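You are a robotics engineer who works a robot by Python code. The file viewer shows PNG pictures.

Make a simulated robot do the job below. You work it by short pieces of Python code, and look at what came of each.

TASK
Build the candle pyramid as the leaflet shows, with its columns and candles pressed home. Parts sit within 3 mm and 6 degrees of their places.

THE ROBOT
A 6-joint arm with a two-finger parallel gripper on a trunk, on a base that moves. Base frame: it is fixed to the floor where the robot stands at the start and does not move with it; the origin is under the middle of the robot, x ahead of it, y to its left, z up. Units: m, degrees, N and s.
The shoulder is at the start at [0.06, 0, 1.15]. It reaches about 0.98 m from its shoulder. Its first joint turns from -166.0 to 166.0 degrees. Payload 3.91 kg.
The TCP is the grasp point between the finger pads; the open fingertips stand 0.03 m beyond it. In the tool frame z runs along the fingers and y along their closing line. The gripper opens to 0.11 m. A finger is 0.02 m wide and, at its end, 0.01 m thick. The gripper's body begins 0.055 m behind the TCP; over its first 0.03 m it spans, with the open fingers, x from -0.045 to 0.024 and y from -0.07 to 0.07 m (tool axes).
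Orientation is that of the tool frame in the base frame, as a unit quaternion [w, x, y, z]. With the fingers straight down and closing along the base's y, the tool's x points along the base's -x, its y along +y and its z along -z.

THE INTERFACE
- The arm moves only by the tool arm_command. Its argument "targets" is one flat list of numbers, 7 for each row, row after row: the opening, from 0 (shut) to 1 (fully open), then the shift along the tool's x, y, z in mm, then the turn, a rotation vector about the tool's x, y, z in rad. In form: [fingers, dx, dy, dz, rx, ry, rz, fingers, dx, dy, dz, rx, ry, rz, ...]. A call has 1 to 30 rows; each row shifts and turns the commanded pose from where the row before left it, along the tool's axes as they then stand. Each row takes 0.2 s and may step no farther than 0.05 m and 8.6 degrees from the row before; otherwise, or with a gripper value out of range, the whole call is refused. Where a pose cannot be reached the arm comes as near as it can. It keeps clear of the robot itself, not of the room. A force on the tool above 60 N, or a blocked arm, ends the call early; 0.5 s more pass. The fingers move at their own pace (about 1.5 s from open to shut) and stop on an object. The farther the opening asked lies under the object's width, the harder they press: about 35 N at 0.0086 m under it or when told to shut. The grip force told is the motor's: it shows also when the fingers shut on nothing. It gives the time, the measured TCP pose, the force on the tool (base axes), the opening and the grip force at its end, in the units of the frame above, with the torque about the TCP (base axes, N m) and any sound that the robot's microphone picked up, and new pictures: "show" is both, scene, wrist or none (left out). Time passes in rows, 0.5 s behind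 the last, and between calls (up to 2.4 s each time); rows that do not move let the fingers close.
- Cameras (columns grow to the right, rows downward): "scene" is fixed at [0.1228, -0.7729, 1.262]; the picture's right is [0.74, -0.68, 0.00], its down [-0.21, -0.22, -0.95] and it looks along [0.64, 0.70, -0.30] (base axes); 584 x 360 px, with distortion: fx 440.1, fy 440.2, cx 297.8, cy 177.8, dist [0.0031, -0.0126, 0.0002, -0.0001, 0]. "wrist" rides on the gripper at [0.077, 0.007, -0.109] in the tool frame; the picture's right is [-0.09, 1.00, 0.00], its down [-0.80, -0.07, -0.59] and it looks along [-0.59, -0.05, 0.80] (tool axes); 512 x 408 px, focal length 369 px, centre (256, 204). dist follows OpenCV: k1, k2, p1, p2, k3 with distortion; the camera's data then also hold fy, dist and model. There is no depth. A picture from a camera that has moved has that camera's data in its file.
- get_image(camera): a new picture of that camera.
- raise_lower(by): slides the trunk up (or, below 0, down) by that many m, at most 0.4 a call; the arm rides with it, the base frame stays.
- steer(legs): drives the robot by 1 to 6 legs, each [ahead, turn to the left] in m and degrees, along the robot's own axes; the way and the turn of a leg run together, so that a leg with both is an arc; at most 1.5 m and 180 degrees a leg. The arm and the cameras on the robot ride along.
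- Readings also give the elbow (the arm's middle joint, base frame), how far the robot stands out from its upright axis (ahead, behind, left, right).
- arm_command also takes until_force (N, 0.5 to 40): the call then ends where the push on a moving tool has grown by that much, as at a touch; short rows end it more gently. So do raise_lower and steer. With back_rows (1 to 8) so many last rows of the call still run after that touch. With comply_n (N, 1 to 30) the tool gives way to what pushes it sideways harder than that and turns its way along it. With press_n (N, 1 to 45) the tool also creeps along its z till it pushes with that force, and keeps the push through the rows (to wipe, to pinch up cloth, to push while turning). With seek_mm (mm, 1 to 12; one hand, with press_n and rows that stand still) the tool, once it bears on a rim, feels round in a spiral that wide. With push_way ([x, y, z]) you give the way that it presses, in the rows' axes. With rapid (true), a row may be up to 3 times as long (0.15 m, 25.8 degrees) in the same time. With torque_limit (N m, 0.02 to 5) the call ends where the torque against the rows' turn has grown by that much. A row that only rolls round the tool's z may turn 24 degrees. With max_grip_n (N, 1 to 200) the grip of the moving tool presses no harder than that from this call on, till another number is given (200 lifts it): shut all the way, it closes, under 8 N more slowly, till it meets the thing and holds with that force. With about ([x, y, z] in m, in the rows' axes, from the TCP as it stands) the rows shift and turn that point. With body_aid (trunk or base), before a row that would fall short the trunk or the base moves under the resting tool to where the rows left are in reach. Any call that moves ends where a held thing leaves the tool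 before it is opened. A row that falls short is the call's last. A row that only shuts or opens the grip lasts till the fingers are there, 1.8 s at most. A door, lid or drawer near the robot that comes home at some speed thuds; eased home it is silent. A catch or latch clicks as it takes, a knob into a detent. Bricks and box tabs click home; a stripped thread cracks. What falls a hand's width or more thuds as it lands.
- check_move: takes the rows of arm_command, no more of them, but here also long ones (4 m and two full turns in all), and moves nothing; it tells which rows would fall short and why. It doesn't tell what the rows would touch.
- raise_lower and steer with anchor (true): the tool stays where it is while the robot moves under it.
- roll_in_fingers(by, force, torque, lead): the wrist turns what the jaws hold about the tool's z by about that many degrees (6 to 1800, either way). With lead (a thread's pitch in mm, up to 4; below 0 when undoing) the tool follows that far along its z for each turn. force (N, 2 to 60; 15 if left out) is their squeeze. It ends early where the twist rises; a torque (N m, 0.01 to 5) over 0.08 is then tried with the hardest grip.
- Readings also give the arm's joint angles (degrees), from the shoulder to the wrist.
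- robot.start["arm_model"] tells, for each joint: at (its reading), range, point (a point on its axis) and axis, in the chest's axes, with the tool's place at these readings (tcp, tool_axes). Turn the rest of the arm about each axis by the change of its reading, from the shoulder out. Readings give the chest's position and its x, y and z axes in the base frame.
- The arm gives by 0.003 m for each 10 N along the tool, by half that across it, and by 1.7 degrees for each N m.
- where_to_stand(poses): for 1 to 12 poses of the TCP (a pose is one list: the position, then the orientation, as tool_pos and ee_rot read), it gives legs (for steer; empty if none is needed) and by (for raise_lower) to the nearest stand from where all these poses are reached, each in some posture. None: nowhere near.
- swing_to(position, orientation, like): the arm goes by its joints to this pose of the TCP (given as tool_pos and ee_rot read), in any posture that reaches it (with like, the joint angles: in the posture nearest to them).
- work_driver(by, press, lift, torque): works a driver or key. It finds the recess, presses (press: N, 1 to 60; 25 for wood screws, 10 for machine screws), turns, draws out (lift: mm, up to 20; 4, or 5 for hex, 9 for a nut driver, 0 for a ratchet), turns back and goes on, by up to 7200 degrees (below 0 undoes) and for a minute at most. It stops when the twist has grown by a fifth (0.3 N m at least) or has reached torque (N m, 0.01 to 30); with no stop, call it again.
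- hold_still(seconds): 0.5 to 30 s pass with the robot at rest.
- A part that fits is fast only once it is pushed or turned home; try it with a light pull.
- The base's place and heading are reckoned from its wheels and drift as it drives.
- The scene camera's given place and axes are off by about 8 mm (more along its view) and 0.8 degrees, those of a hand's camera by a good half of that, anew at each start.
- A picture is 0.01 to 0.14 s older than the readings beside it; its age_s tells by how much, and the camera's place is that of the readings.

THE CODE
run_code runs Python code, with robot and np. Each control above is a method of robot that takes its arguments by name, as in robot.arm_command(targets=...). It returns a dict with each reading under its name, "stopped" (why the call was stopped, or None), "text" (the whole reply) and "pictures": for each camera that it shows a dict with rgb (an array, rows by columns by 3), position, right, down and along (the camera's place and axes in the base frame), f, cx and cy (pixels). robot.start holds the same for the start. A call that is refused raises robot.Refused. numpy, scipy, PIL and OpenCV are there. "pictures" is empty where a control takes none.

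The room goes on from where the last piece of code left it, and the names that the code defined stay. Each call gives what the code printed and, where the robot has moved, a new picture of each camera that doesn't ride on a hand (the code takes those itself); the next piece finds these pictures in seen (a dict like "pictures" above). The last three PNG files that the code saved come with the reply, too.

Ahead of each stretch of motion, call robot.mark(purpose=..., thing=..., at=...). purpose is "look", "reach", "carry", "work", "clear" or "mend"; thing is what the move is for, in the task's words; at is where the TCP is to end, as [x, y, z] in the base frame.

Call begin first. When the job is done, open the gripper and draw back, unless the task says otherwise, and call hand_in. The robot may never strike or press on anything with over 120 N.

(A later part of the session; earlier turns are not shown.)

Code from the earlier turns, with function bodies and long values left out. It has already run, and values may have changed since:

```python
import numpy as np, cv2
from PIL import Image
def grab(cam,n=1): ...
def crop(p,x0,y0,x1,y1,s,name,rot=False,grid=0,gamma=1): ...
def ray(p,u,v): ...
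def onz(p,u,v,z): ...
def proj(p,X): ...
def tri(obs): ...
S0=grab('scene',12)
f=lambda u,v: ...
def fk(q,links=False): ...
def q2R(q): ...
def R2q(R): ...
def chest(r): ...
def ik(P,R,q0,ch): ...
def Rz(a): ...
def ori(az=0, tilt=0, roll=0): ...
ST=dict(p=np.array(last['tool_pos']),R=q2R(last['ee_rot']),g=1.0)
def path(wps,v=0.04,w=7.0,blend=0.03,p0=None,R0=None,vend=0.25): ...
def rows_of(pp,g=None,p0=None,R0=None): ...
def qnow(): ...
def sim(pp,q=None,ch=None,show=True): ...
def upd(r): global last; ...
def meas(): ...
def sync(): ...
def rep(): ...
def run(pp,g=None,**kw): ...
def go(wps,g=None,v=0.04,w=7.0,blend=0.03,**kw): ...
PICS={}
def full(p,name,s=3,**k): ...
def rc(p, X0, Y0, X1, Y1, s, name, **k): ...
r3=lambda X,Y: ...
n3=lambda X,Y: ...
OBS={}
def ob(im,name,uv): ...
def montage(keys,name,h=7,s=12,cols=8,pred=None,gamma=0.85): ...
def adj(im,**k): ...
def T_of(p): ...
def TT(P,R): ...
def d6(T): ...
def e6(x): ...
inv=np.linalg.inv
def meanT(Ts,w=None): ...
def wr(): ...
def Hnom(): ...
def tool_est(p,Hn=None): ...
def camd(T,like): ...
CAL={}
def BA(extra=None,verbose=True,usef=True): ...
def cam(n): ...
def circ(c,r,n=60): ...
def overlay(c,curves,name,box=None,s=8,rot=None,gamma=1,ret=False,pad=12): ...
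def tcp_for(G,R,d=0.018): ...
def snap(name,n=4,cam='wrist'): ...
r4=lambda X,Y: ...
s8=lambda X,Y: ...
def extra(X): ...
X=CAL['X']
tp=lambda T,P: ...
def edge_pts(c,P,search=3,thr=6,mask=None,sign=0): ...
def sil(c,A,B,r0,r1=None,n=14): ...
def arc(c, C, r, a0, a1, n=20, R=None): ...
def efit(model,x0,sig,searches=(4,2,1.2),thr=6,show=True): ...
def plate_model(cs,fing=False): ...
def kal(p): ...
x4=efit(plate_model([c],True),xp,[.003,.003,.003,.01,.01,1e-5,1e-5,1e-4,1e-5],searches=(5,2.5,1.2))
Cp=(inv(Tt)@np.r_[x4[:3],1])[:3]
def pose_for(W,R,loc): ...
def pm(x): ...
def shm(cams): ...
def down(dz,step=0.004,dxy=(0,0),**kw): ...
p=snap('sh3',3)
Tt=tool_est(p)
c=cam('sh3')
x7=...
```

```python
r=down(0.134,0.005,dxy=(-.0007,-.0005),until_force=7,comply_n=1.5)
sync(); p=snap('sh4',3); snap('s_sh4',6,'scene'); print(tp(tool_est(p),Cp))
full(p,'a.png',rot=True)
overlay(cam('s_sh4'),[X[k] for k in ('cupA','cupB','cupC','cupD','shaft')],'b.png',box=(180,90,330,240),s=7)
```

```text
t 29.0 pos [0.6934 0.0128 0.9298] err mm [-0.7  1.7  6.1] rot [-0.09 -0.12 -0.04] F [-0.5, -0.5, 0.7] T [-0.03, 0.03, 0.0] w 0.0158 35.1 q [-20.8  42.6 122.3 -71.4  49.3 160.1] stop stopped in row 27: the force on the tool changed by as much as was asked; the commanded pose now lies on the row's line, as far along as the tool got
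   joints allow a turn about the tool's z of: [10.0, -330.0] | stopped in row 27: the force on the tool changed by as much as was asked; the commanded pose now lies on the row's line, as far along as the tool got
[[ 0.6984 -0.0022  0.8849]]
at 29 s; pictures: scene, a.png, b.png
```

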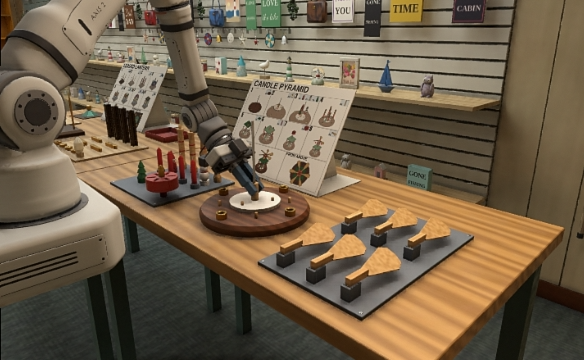

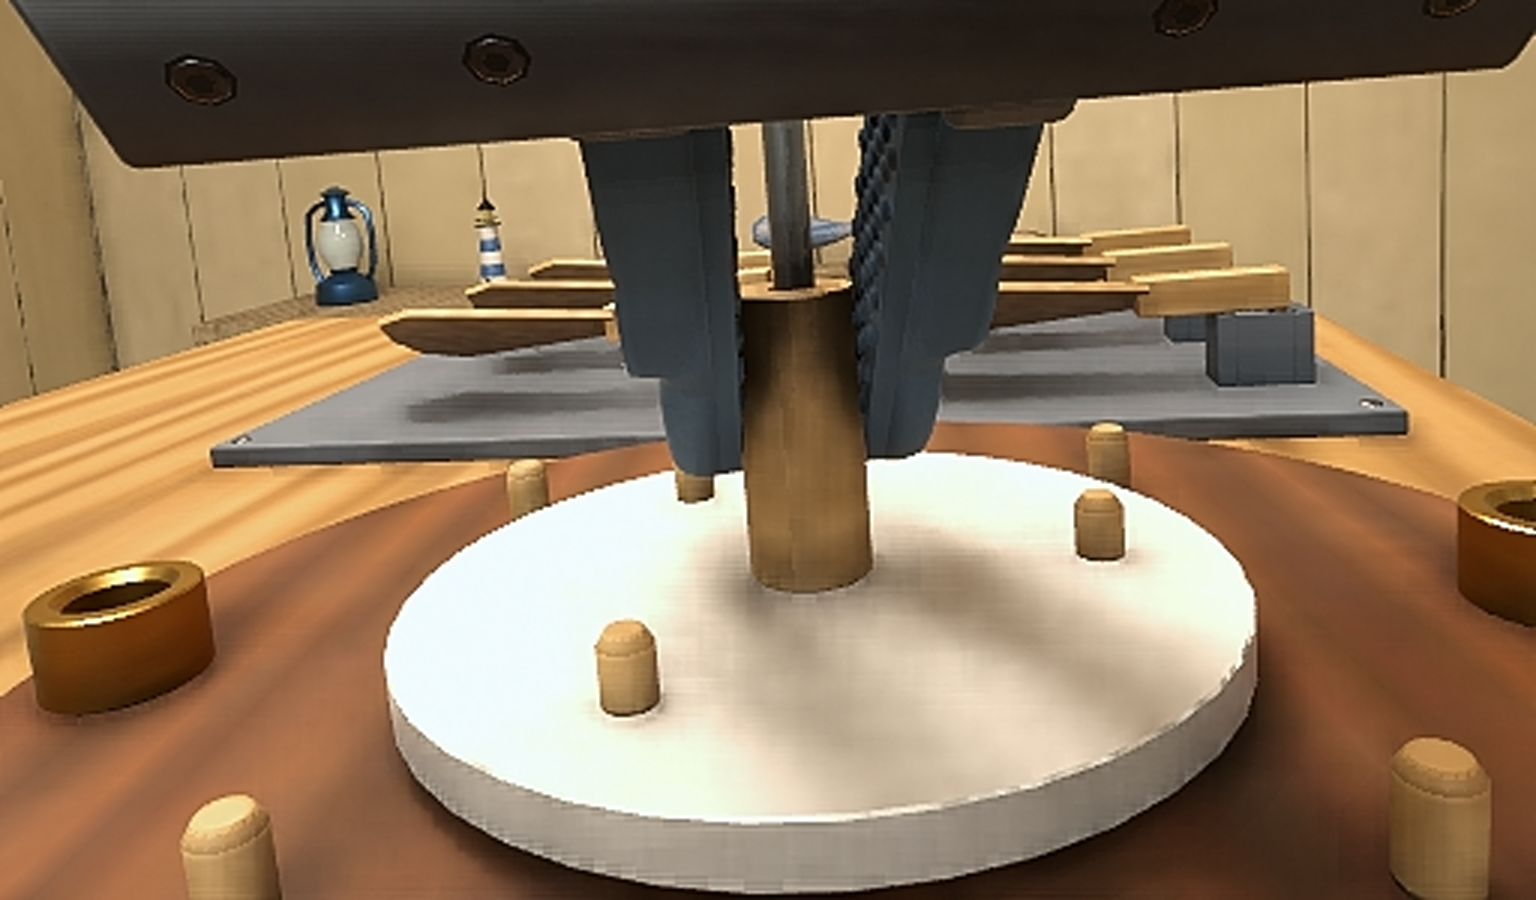

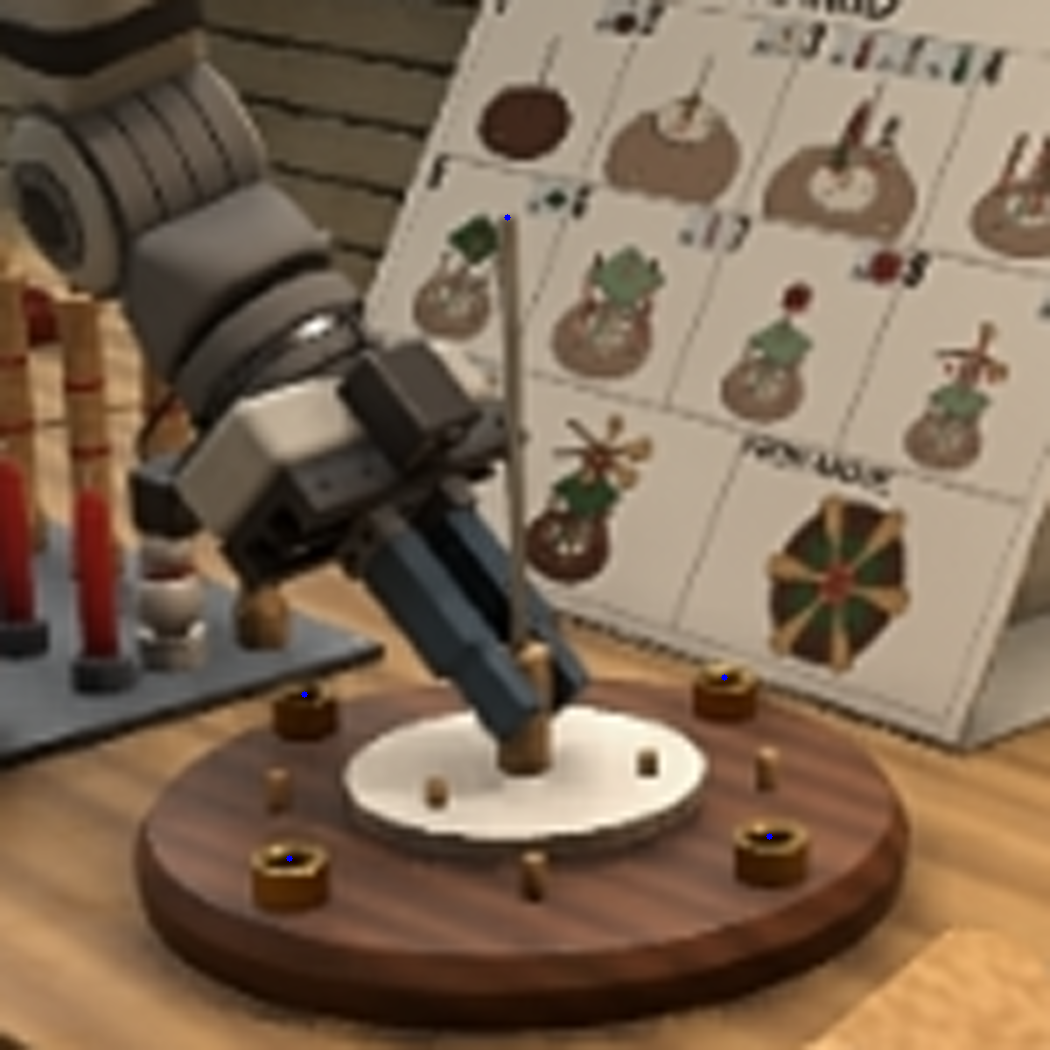

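```python
P0=ST['p'].copy();R0=ST['R'].copy()
robot.mark(purpose='clear',thing='turntable',at=(P0-0.045*R0[:,2]+[0,0,.02]).tolist())
pp=[(P0,R0)]*2+path([(P0-0.045*R0[:,2]+[0,0,.02],R0)],v=0.025,vend=0.7)
run(pp,0.36)
pp=path([([0.64,0.14,1.09],ori(-50,30)),([0.575,0.33,1.10],ori(0,4))]); sim(pp)
robot.mark(purpose='reach',thing='tree figure',at=[0.59,0.40,0.91])
run(pp,list(np.linspace(.4,1,len(pp)-4))+[1]*4)
p=snap('tr1',6); full(p,'a.png',rot=True)
```

```text
t 31.3 pos [0.6859 0.0429 0.9799] err mm [ 1.4 -1.1 -1.1] rot [-0.18  0.01  0.08] F [0.2, 0.9, -0.1] T [0.01, 0.02, 0.02] w 0.0405 0.1 q [-25.1  35.8 122.6 -63.   53.  153. ] stop None
   joints allow a turn about the tool's z of: [20.0, -320.0]
n 15 maxerr 0.0000 max step [2. 5. 2. 5. 2. 9.] 
 min [-47.  12. 115. -63.  42.  49.] max [-25.  36. 128.  -4.  53. 153.] end [-47.  17. 115.  -4.  46.  49.] min|q5| 42
t 34.9 pos [0.575  0.3292 1.0981] err mm [ 0.  -0.8 -1.9] rot [0.11 0.22 0.12] F [0.3, 0.4, -0.7] T [-0.01, 0.01, 0.0] w 0.1099 0.0 q [-46.5  16.8 115.   -3.8  45.5  49.1] stop None
   joints allow a turn about the tool's z of: [120.0, -220.0]
at 35 s; pictures: scene, a.png
```

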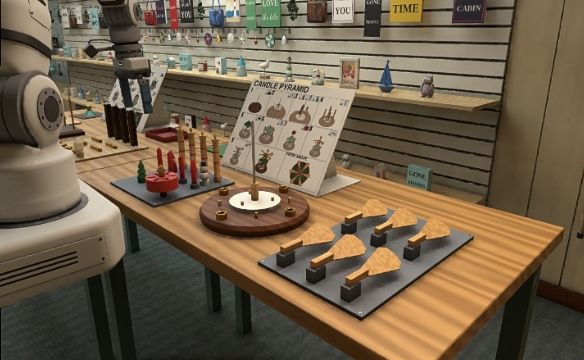

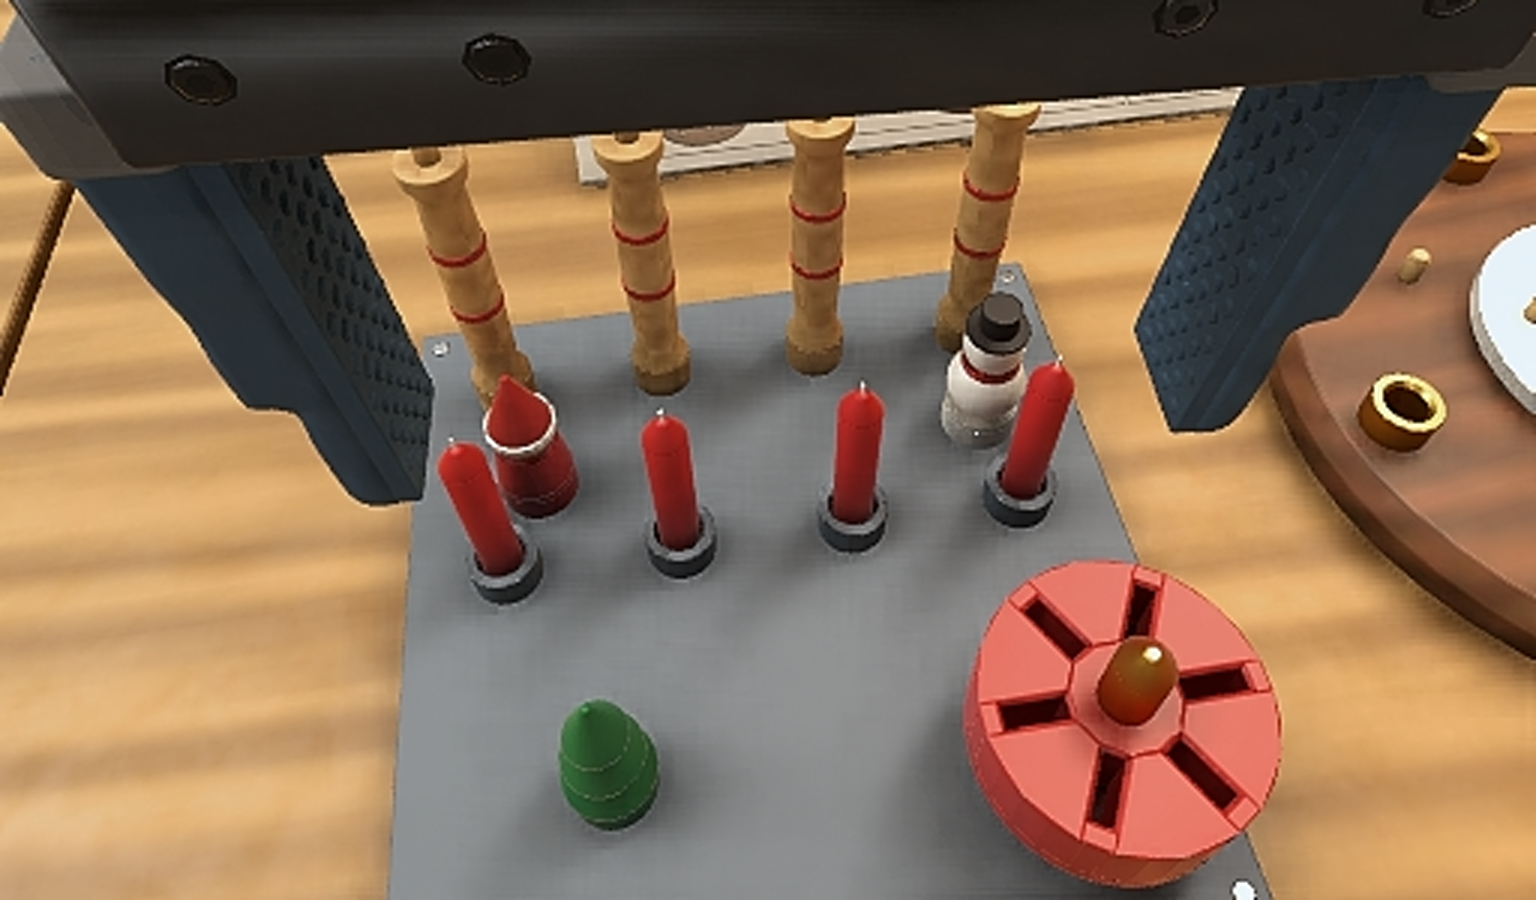

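```python
for n,a in dict(sL2=(1007,274),sL3=(440,348),sL1=(1243,890),cand1=(1060,357),cand2=(864,383),cand3=(660,409),cand4=(451,438),snow=(1001,306),santa=(504,375),tree=(586,706),cupB=(1409,402),pBC=(1421,255),leafBL=(581,184)).items(): ob('tr1',n,r3(*a))
for n,a in dict(pBC=(223,811),pAB=(1441,754),pCD=(526,464),pDA=(1107,427),cupC=(114,591),sR4=(241,439),sR1=(1372,402),u70=(626,626),u190=(1100,493)).items(): ob('sh4',n,r3(*a))
ob('sh1','shaft',(50.2,89.5)); ob('w1','pCD',r3(1095,332))
for n,a in dict(tree=(140,159.6),sL4=(112.6,180.8),pCD=(288.9,197)).items(): ob('s0',n,a)
montage([k for k in OBS if k[0] in('tr1','sh4','sh1') or k in [('w1','pCD'),('s0','tree'),('s0','pCD')]],'a.png',h=14,s=8,cols=7)
p=PICS['tr1']; rc(p,400,100,1130,620,6,'b.png',gamma=.8); rc(p,500,540,1320,900,6,'c.png',gamma=.8)
```

```text
at 35 s; pictures: a.png, b.png, c.png
```

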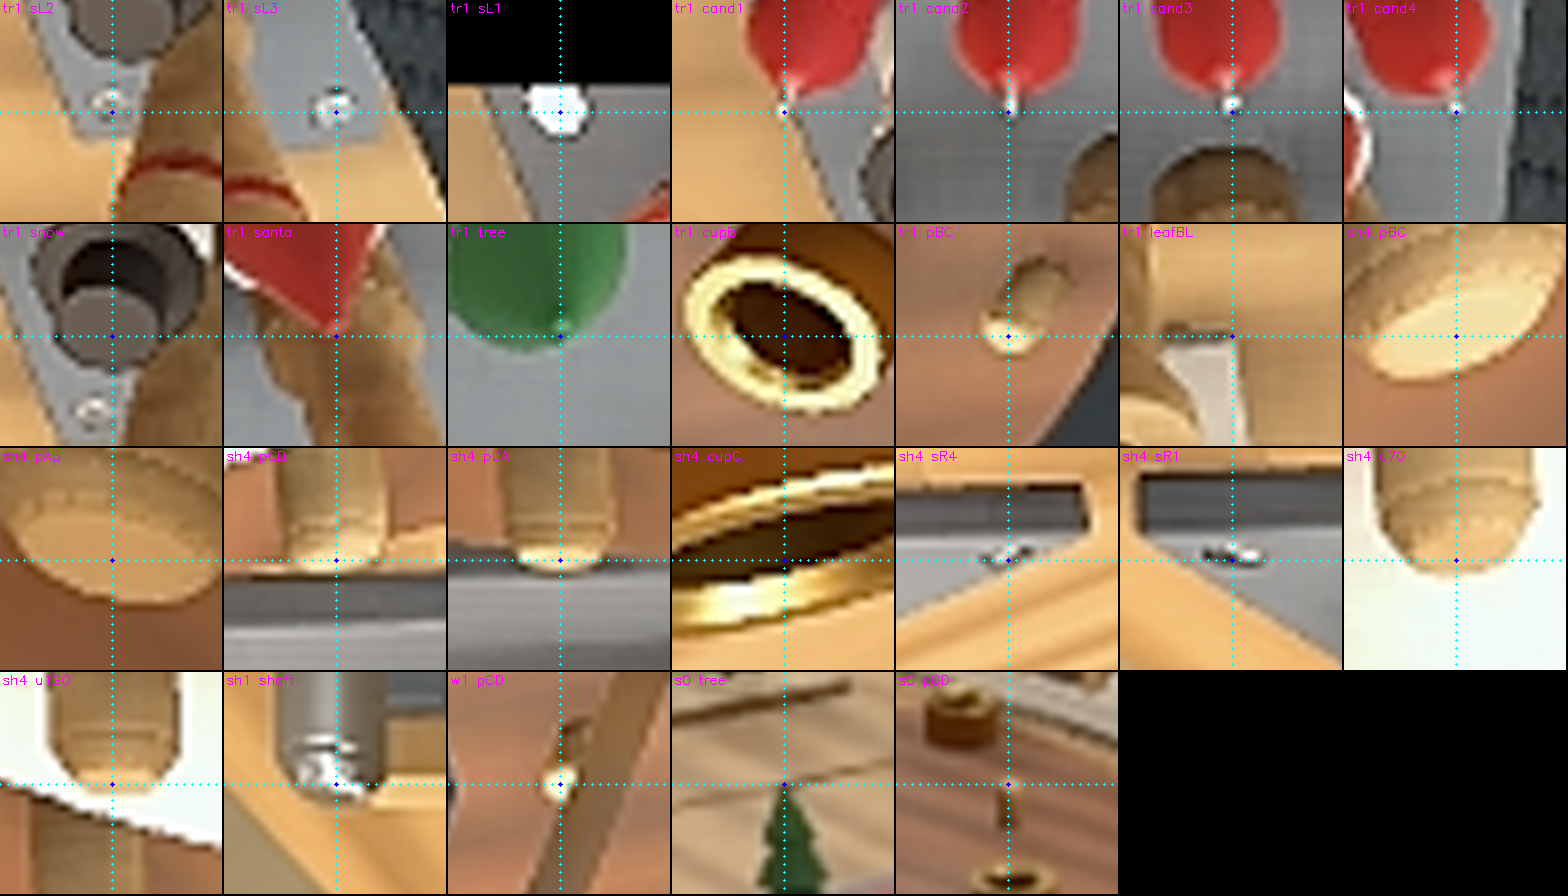

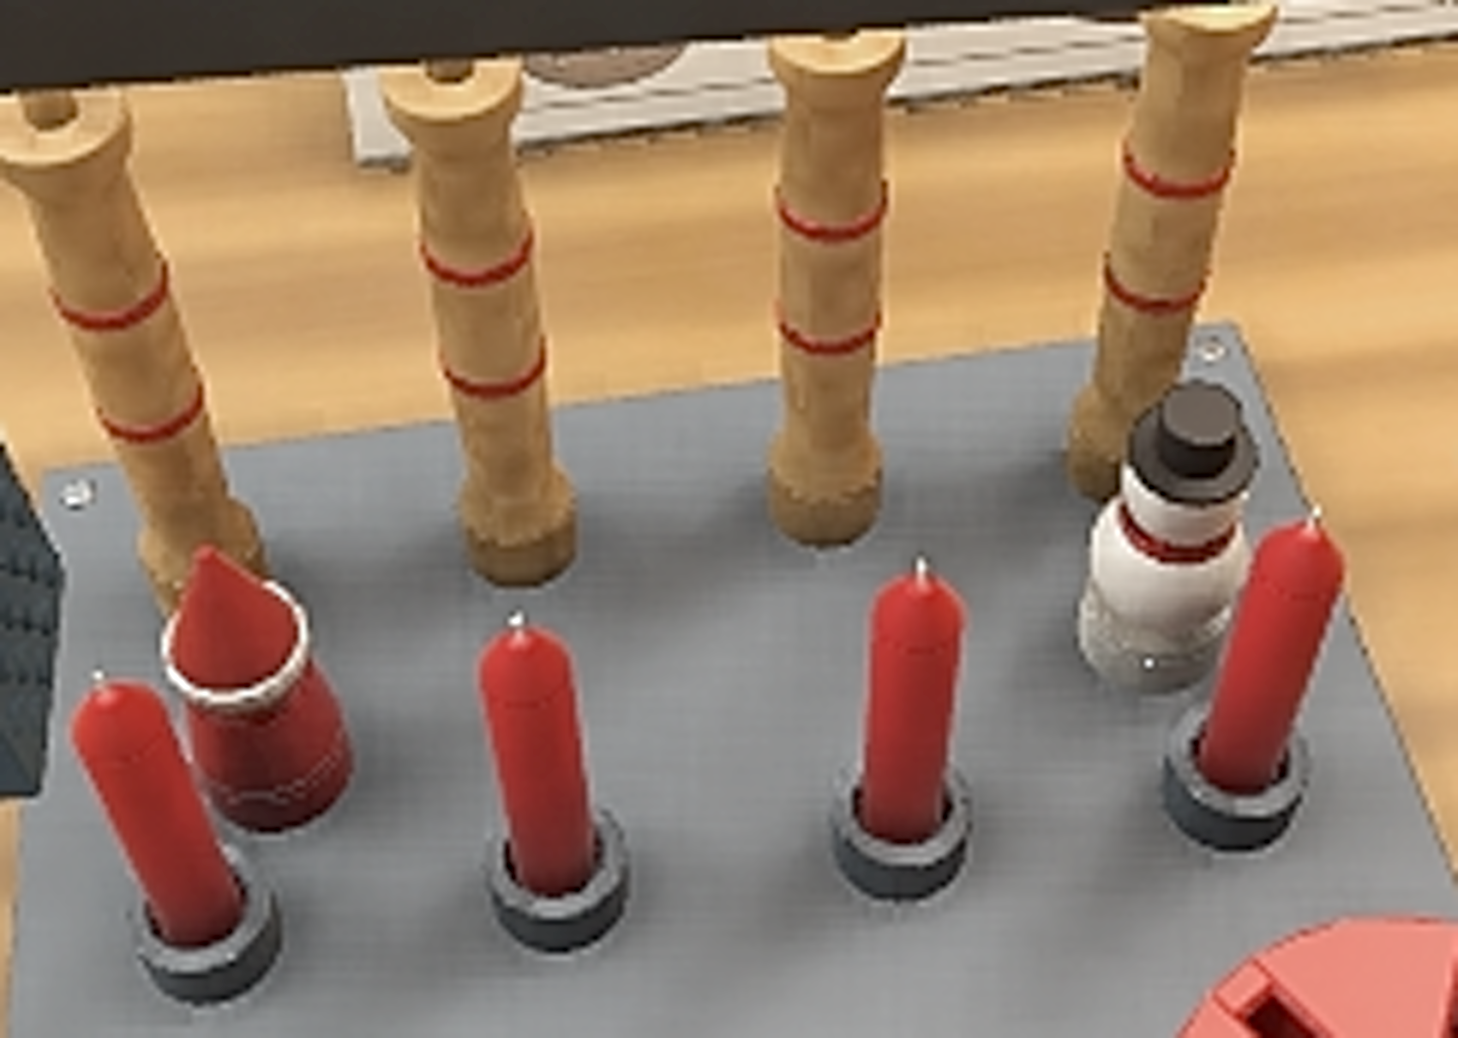

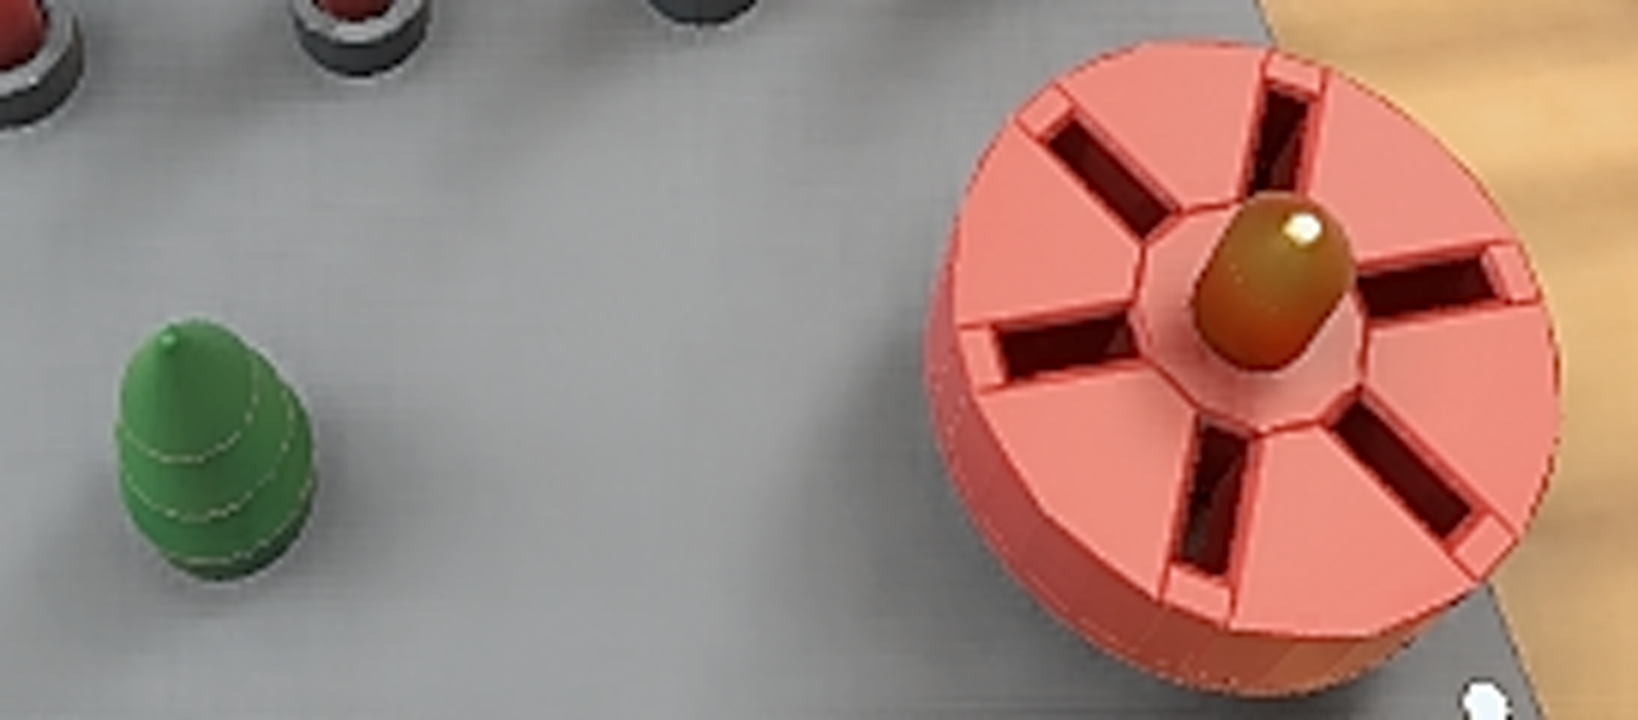

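```python
adj('tr1',sL2=(-.2,-1),sL3=(-.3,-.6),sL1=(-.3,-.8),cand1=(0,0),cand2=(.3,-.6),cand3=(0,-1),cand4=(0,-.5),snow=(0,-1.2),santa=(-.2,-.8),tree=(.3,-1.1),cupB=(0,-.4),pBC=(.4,-.3),leafBL=(0,.5))
adj('sh4',pBC=(-.2,-.3),pAB=(.3,-.4),pCD=(0,0),pDA=(-.2,-.3),cupC=(0,-.5),sR4=(0,-.5),sR1=(.2,-.6),u70=(-.4,-.6),u190=(.3,-.6))
adj('sh1',shaft=(-.5,.5)); adj('w1',pCD=(.2,0)); adj('s0',pCD=(-.1,.1))
def extra(X):
    r=[]
    for grp in (['cupA','cupB','cupC','cupD'],['pAB','pDA','pBC','pCD'],['sL1','sL2','sR1','sR3','sR4','sL3'],['t1','t2','t3','t1_b','t2_b','t3_b'],['hole','hole_b']):
        z=np.array([X[n][2] for n in grp if n in X]); r+=list((z-z.mean())/0.0003)
    c=X['flange'][:2]; r+=list((X['shaft'][:2]-c)/0.0003)
    for grp in (['cupA','cupB','cupC','cupD'],['pAB','pBC','pCD','pDA']):
        v=[X[n][:2]-c for n in grp]
        for i in range(3): r+=list((np.array([v[i][1],-v[i][0]])-v[i+1])/0.0001)
    r+=list((sum(X[n][:2] for n in ['t1','t2','t3'])/3-X['hole'][:2])/0.0003)
    return r
for k in [k for k in OBS if k[1].endswith('_b')]: del OBS[k]   # it was still creeping between those two pictures
BA(extra,2); X=CAL['X']
crop(S0,128,125,225,200,14,'a.png',grid=5,gamma=.75)
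```

```text
cost 28.69145486832781 he [  4.47   0.24 -12.08   0.     0.04   0.58] sd [0.31 0.62 0.58 0.08 0.1  0.06] 
H pos [ 0.0845  0.0118 -0.1166] 
scene [ 4.8  -1.36 -4.48 -0.91 -0.08 -0.23] [2.27 2.65 2.19 0.14 0.13 0.07] fing [-0.25  0.49 -0.44] stand [-1.71  1.23  0.01]
cand1 [0.6727 0.2387 0.9426] [0.6 0.5 1. ] {'w1': [-0.0, -0.0], 'tr1': [0.0, 0.0]}
cand2 [0.6691 0.2986 0.9426] [0.7 0.5 1.1] {'w1': [-0.1, -0.3], 'tr1': [0.1, 0.3]}
cupA [ 0.5935 -0.0176  0.8891] [0.4 0.5 0.8] {'w0': [-0.2, -0.1], 'w1': [-0.6, -0.2], 's0': [0.1, 0.0]}
cupB [0.6789 0.1047 0.8892] [0.4 0.5 0.8] {'w0': [0.0, 0.0], 'w1': [0.0, 0.3], 's0': [0.1, 0.0], 'tr1': [0.3, 0.0]}
cupC [0.8013 0.0194 0.8892] [0.5 0.6 0.8] {'w1': [0.0, 0.1], 's0': [-0.1, -0.1], 'sh4': [-0.2, 0.0]}
cupD [ 0.7159 -0.1031  0.8892] [0.4 0.6 0.8] {'w1': [0.5, 0.1], 's0': [-0.1, -0.1]}
flange [0.6974 0.0009 0.8781] [0.4 0.5 0.9] {'w0': [0.1, 0.1], 'w1': [0.3, -0.2], 's0': [0.1, -0.1]}
hole [ 1.057  -0.368   0.9003] [1.4 1.2 1.2] {'pl1': [-0.4, 0.2], 's0': [-0.2, 0.2]}
leafBR [ 0.8801 -0.022   0.8532] [1.1 0.8 1.2] {'w1': [-0.1, 0.5], 'leaf1': [0.0, -0.2], 's0': [-0.3, 0.2]}
pAB [0.6306 0.0478 0.8884] [0.4 0.5 0.8] {'w0': [0.2, -0.0], 'w1': [-0.2, 0.1], 's0': [0.0, 0.2], 'sh4': [0.0, 0.1]}
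pBC [0.7443 0.0677 0.8884] [0.4 0.5 0.8] {'w1': [-0.1, 0.0], 'tr1': [-0.3, 0.1], 'sh4': [0.2, -0.0]}
pCD [ 0.7642 -0.0461  0.8886] [0.4 0.6 0.8] {'sh4': [0.0, -0.1], 'w1': [0.4, 0.0], 's0': [0.1, -0.2]}
pDA [ 0.6504 -0.066   0.8887] [0.4 0.6 0.8] {'w0': [-0.1, 0.2], 'w1': [0.2, -0.4], 's0': [-0.2, 0.2], 'sh4': [-0.0, -0.0]}
sL1 [0.5431 0.2045 0.858 ] [0.5 0.5 0.9] {'w0': [0.0, -0.0], 's0': [0.2, -0.4], 'tr1': [-0.0, -0.1]}
sL2 [0.7753 0.2173 0.8582] [0.7 0.6 0.9] {'w1': [-0.1, 0.2], 's0': [-0.2, 0.3], 'tr1': [0.0, -0.1]}
sR1 [ 0.5649 -0.1987  0.8582] [0.6 0.9 0.8] {'w0': [0.0, -0.1], 's0': [0.1, -0.1], 'sh4': [0.0, -0.0]}
sR3 [ 0.95   -0.4036  0.8582] [1.1 1.2 0.9] {'pl1': [0.1, 0.1], 's0': [-0.1, 0.3]}
sR4 [ 0.9383 -0.1806  0.858 ] [0.8 0.8 0.9] {'pl1': [0.1, 0.0], 'sh4': [-0.1, 0.1]}
shaft [0.6975 0.001  1.0731] [0.4 0.5 0.7] {'w1': [-0.2, -0.0], 's0': [-0.0, -0.0], 'sh1': [-0.0, -0.0]}
snow [0.7073 0.2457 0.9237] [0.7 0.5 1. ] {'w1': [0.0, -0.1], 's0': [0.1, 0.0], 'tr1': [0.0, 0.1]}
t1 [ 1.0986 -0.3746  0.8673] [1.7 1.3 1.2] {'pl1': [0.2, -0.3], 's0': [0.2, -0.2]}
t2 [ 1.0313 -0.4007  0.8672] [1.4 1.3 1.2] {'pl1': [0.1, 0.0], 's0': [-0.0, -0.2]}
t3 [ 1.041  -0.3293  0.8672] [1.4 1.2 1.2] {'pl1': [0.1, -0.1], 's0': [0.1, -0.1]}
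tcorner [ 1.1647 -0.5197  0.8482] [2.1 1.7 1.4] {'pl1': [-0.0, -0.1], 's0': [0.0, -0.1]}
tree [0.5899 0.3819 0.9208] [0.8 0.6 1.5] {'tr1': [-0.0, 0.0], 's0': [-0.2, 0.1]}
[array([-0.4, -0.2]), array([0.2, 0.7]), array([-0.4,  0.2]), array([-0.4, -0.2]), array([ 0. , -0.2]), array([0.2, 0.2]), array([0.1, 0.4]), array([ 0.7, -0.7])]
at 35 s; pictures: a.png
```

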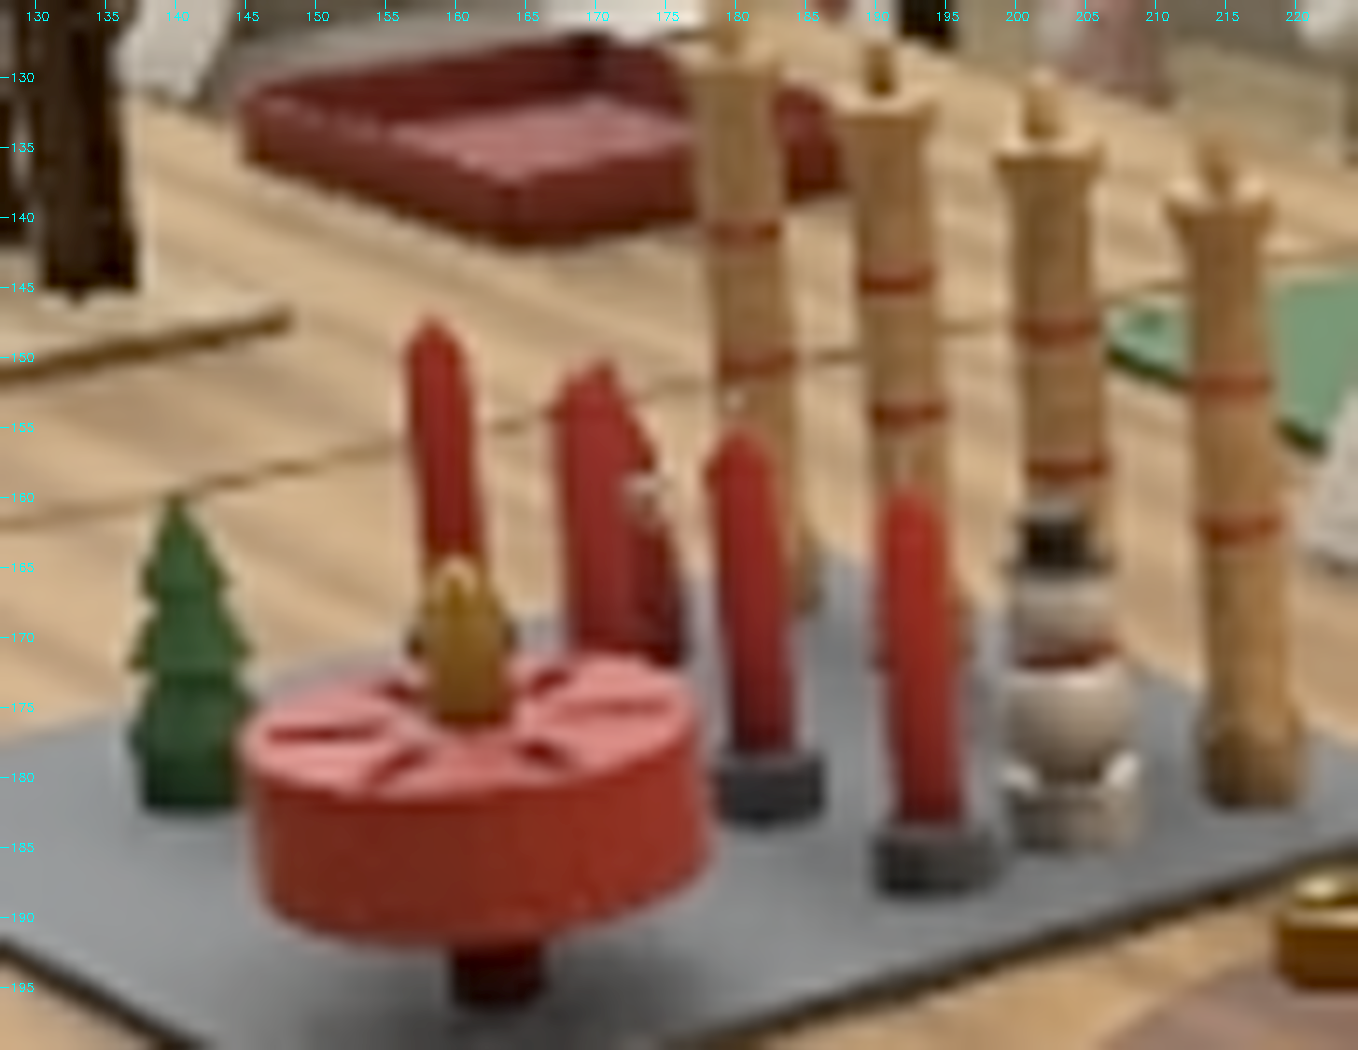

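```python
ZT=0.857
def ramp(g0,g1,n,k=None):
    k=max(1,n-3) if k is None else k
    return list(np.linspace(g0,g1,k+1)[1:])+[g1]*(n-k)
def shut(force=None,n=2):
    kw={} if force is None else dict(max_grip_n=force)
    return run([(ST['p'],ST['R'])]*n,0.0,**kw)
kal(PICS['tr1'])
Rf=ori(0,15); G=np.array([0.5899,0.3819,ZT+.0255]); Pg=tcp_for(G,Rf,.016)
pp=path([(Pg+[-.003,0,.075],Rf),(Pg,Rf)],v=0.035,blend=0.02); sim(pp)
robot.mark(purpose='reach',thing='tree figure',at=Pg.tolist())
run(pp,ramp(1,.38,len(pp),5))
p=snap('tree0',3); overlay(cam('tree0'),[X['tree'],circ([*G[:2],ZT],.011)],'a.png',box=(150,60,350,270),s=6,gamma=.8)
```

```text
n 8 maxerr 0.0000 max step [2. 4. 1. 8. 5. 9.] 
 min [-54.  17. 115. -42.  18.  49.] max [-46.  42. 117.  -4.  46.  93.] end [-53.  42. 115. -42.  18.  93.] min|q5| 18
t 37.0 pos [0.5865 0.3832 0.899 ] err mm [0.7 1.3 1. ] rot [ 0.13 -0.06 -0.1 ] F [-0.6, -0.1, -0.1] T [-0.01, 0.0, -0.01] w 0.0417 0.0 q [-53.4  42.  114.9 -41.2  18.3  92.4] stop None
   joints allow a turn about the tool's z of: [80.0, -260.0]
at 37 s; pictures: scene, a.png
```

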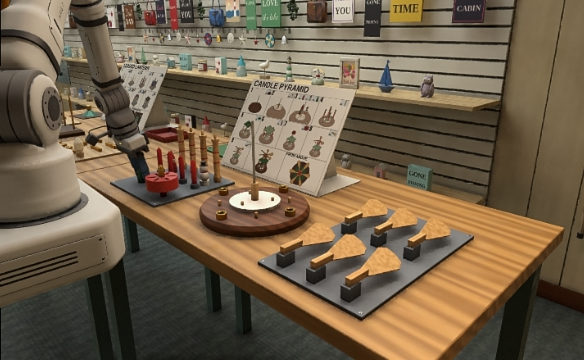

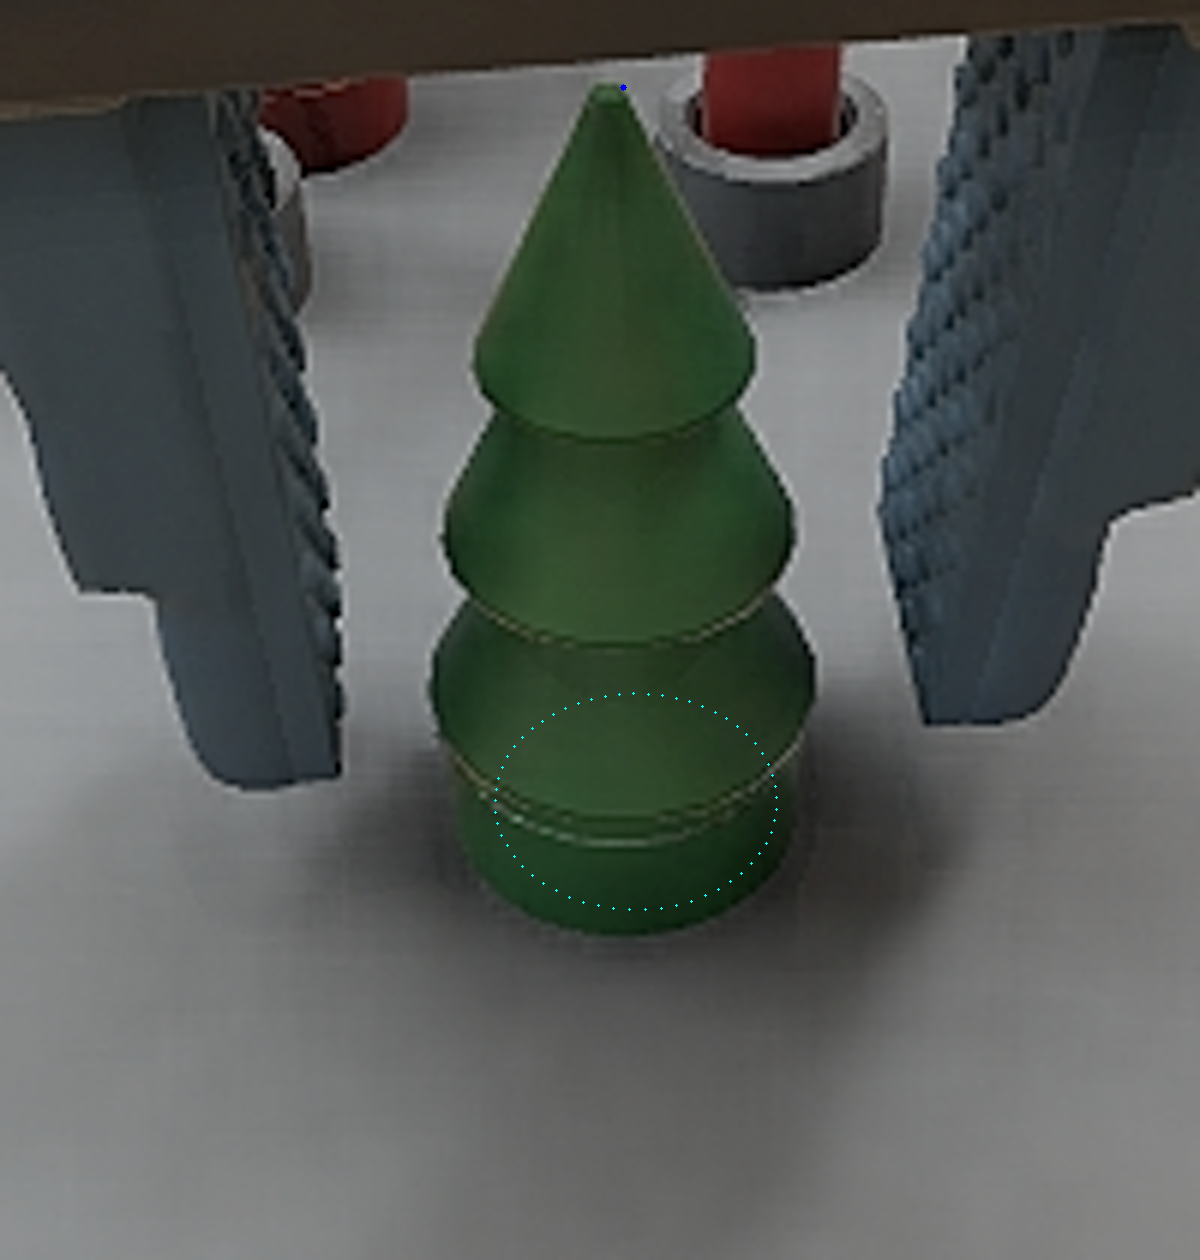

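```python
P=ST['p']-[0,0,.003]
run([(P,Rf)]*3,[.33,0,0],max_grip_n=22)
p=snap('tree1',4); c=cam('tree1')
def treem(c):
    def m(x):
        C=np.array([x[0],x[1],ZT])
        return [(c,arc(c,C,x[2],-60,60,24)),(c,arc(c,C+[0,0,x[3]],x[4],-70,70,24)),(c,arc(c,C+[0,0,x[5]],x[6],-95,95,24)),(c,arc(c,C+[0,0,x[7]],x[8],-110,110,24))]
    return m
c0=cam('tree0'); xt=efit(treem(c0),[.5899,.3825,.013,.014,.014,.029,.012,.044,.009],[.001,.001,.001,.002,.001,.002,.001,.002,.001],searches=(3,2,1),thr=2)
xt1=efit(treem(c),xt,[.002,.002]+[1e-5]*7,searches=(3,2,1),thr=2)
a=overlay(c0,[m[1] for m in treem(c0)(xt)],None,box=(190,100,300,270),s=6,gamma=.7,ret=True);b=overlay(c,[m[1] for m in treem(c)(xt1)],None,box=(190,100,300,270),s=6,gamma=.7,ret=True)
Image.fromarray(np.hstack([a,b])).save('a.png')
loc=(inv(tool_est(p))@np.r_[xt1[:2],ZT,1])[:3]; print(loc)
```

```text
t 38.5 pos [0.5867 0.3829 0.8952] err mm [0.9 1.  0.2] rot [ 0.13 -0.06 -0.1 ] F [-0.3, -0.8, -1.2] T [0.02, 0.0, 0.0] w 0.0269 18.7 q [-53.4  42.3 115.  -41.8  18.   93. ] stop None
   mean force: [-0.16, -0.05, 0.16] | joints allow a turn about the tool's z of: [80.0, -260.0]
fit [0.5899 0.3828 0.0134 0.0147 0.0145 0.0283 0.0123 0.0442 0.0093] sd [0.0003 0.     0.0002 0.0004 0.0002 0.0003 0.0001 0.0002 0.0001] n 85 med px 0.11
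fit [0.5898 0.3824 0.0134 0.0147 0.0145 0.0283 0.0123 0.0442 0.0093] sd [0. 0. 0. 0. 0. 0. 0. 0. 0.] n 90 med px 0.27
[ 0.0074 -0.0001  0.0381]
at 39 s; pictures: scene, a.png
```

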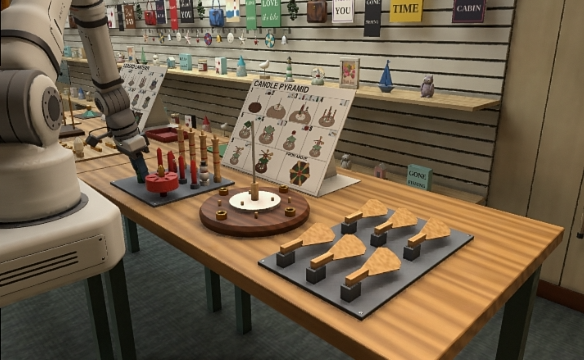

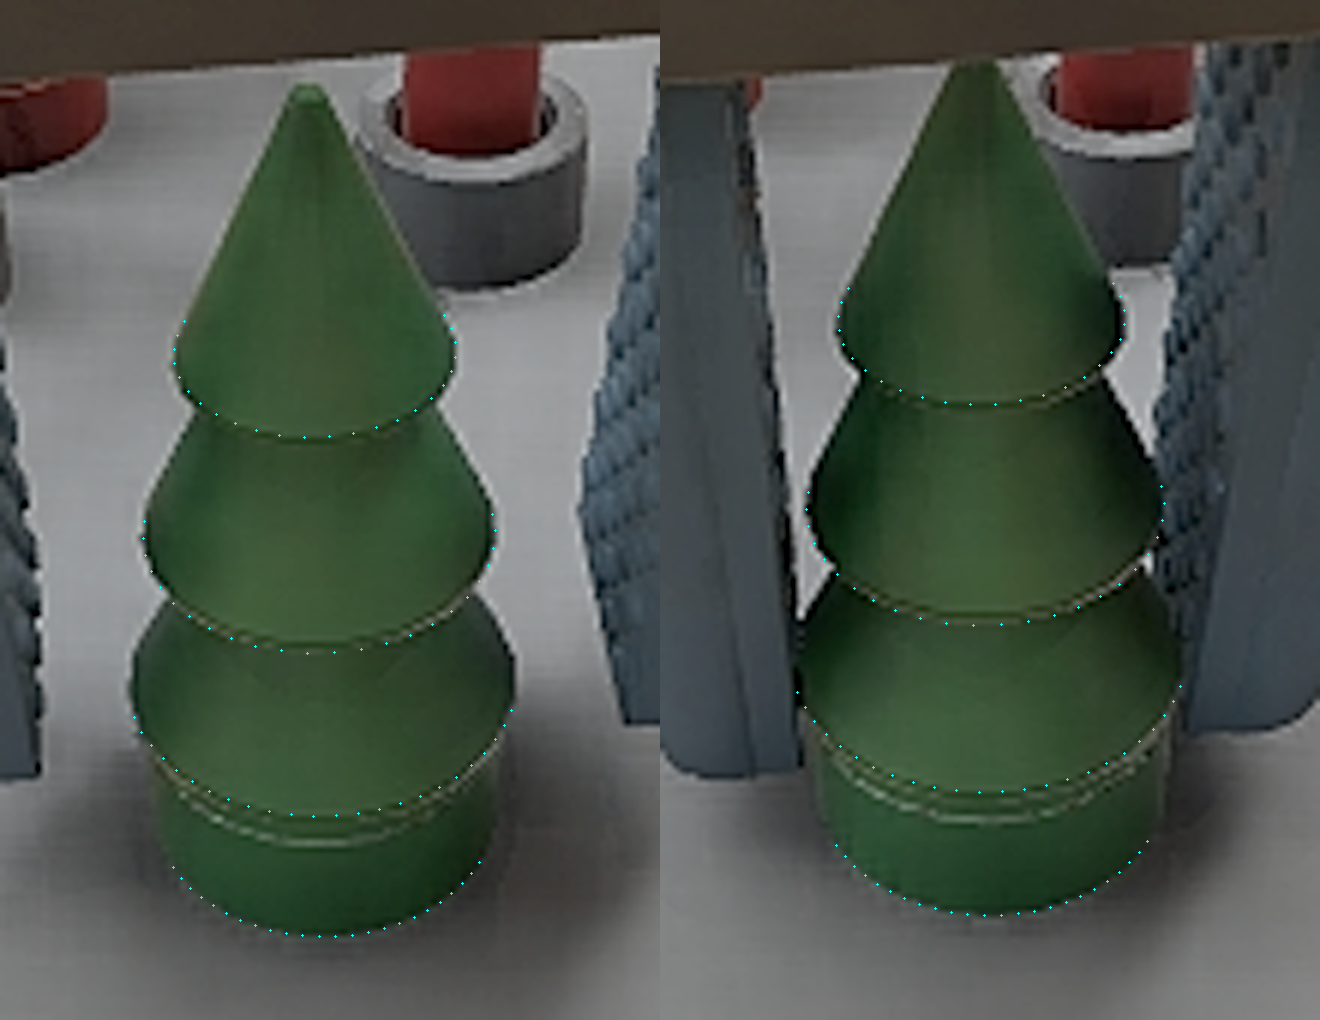

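```python
C0=X['flange'][:2].copy(); ZP=0.8852; ZPP=ZP+.0092
for n in ('u70','u190'):
    q=onz(cam('sh4'),*OBS[('sh4',n)],ZPP); v=q[:2]-C0; print(n,q,np.linalg.norm(v),np.degrees(np.arctan2(v[1],v[0])))
pol=lambda r,a:C0+r*np.array([np.cos(np.radians(a)),np.sin(np.radians(a))])
peg=np.r_[pol(.042,190),ZPP]; R2=ori(10,15)
hov=pose_for(peg+[0,0,.02],R2,loc)
pp=path([(ST['p']+[0,0,.125],Rf),([0.605,0.16,1.025],ori(5,15)),(hov+[-.004,0.004,.04],R2),(hov,R2)]); sim(pp)
robot.mark(purpose='carry',thing='tree figure',at=pose_for([*peg[:2],ZP],R2,loc).tolist())
run(pp,0)
p=snap('tree2',4); c=cam('tree2')
overlay(c,[np.r_[pol(.042,a),ZPP] for a in (70,190,310)]+[X[k] for k in('pAB','pDA','pBC','pCD','cupA')]+[circ([*C0,ZP],.06,120),circ(tp(tool_est(p),loc)[0],.0134)],'a.png',box=(60,0,460,280),s=4)
```

```text
u70 [0.7125 0.0383 0.8944] 0.0403474626101979 67.97800237819234
u190 [ 0.6562 -0.0086  0.8944] 0.04222566950747638 -167.01012410919446
n 16 maxerr 0.0000 max step [ 7.  5.  5. 18.  4. 20.] 
 min [-53.  14. 115. -42.   4. -68.] max [  3.  42. 140.  55.  29.  93.] end [  3.  26. 137.  55.   4. -68.] min|q5| 4
t 42.2 pos [ 0.6534 -0.0059  0.9526] err mm [ 0.1  0.9 -0.5] rot [-0.11 -0.   -0.41] F [0.1, -0.1, -0.5] T [-0.01, -0.01, -0.03] w 0.0269 18.5 q [  2.7  25.7 137.3  52.5   4.  -64.2] stop None
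   joints allow a turn about the tool's z of: [250.0, -110.0]
at 42 s; pictures: scene, a.png
```

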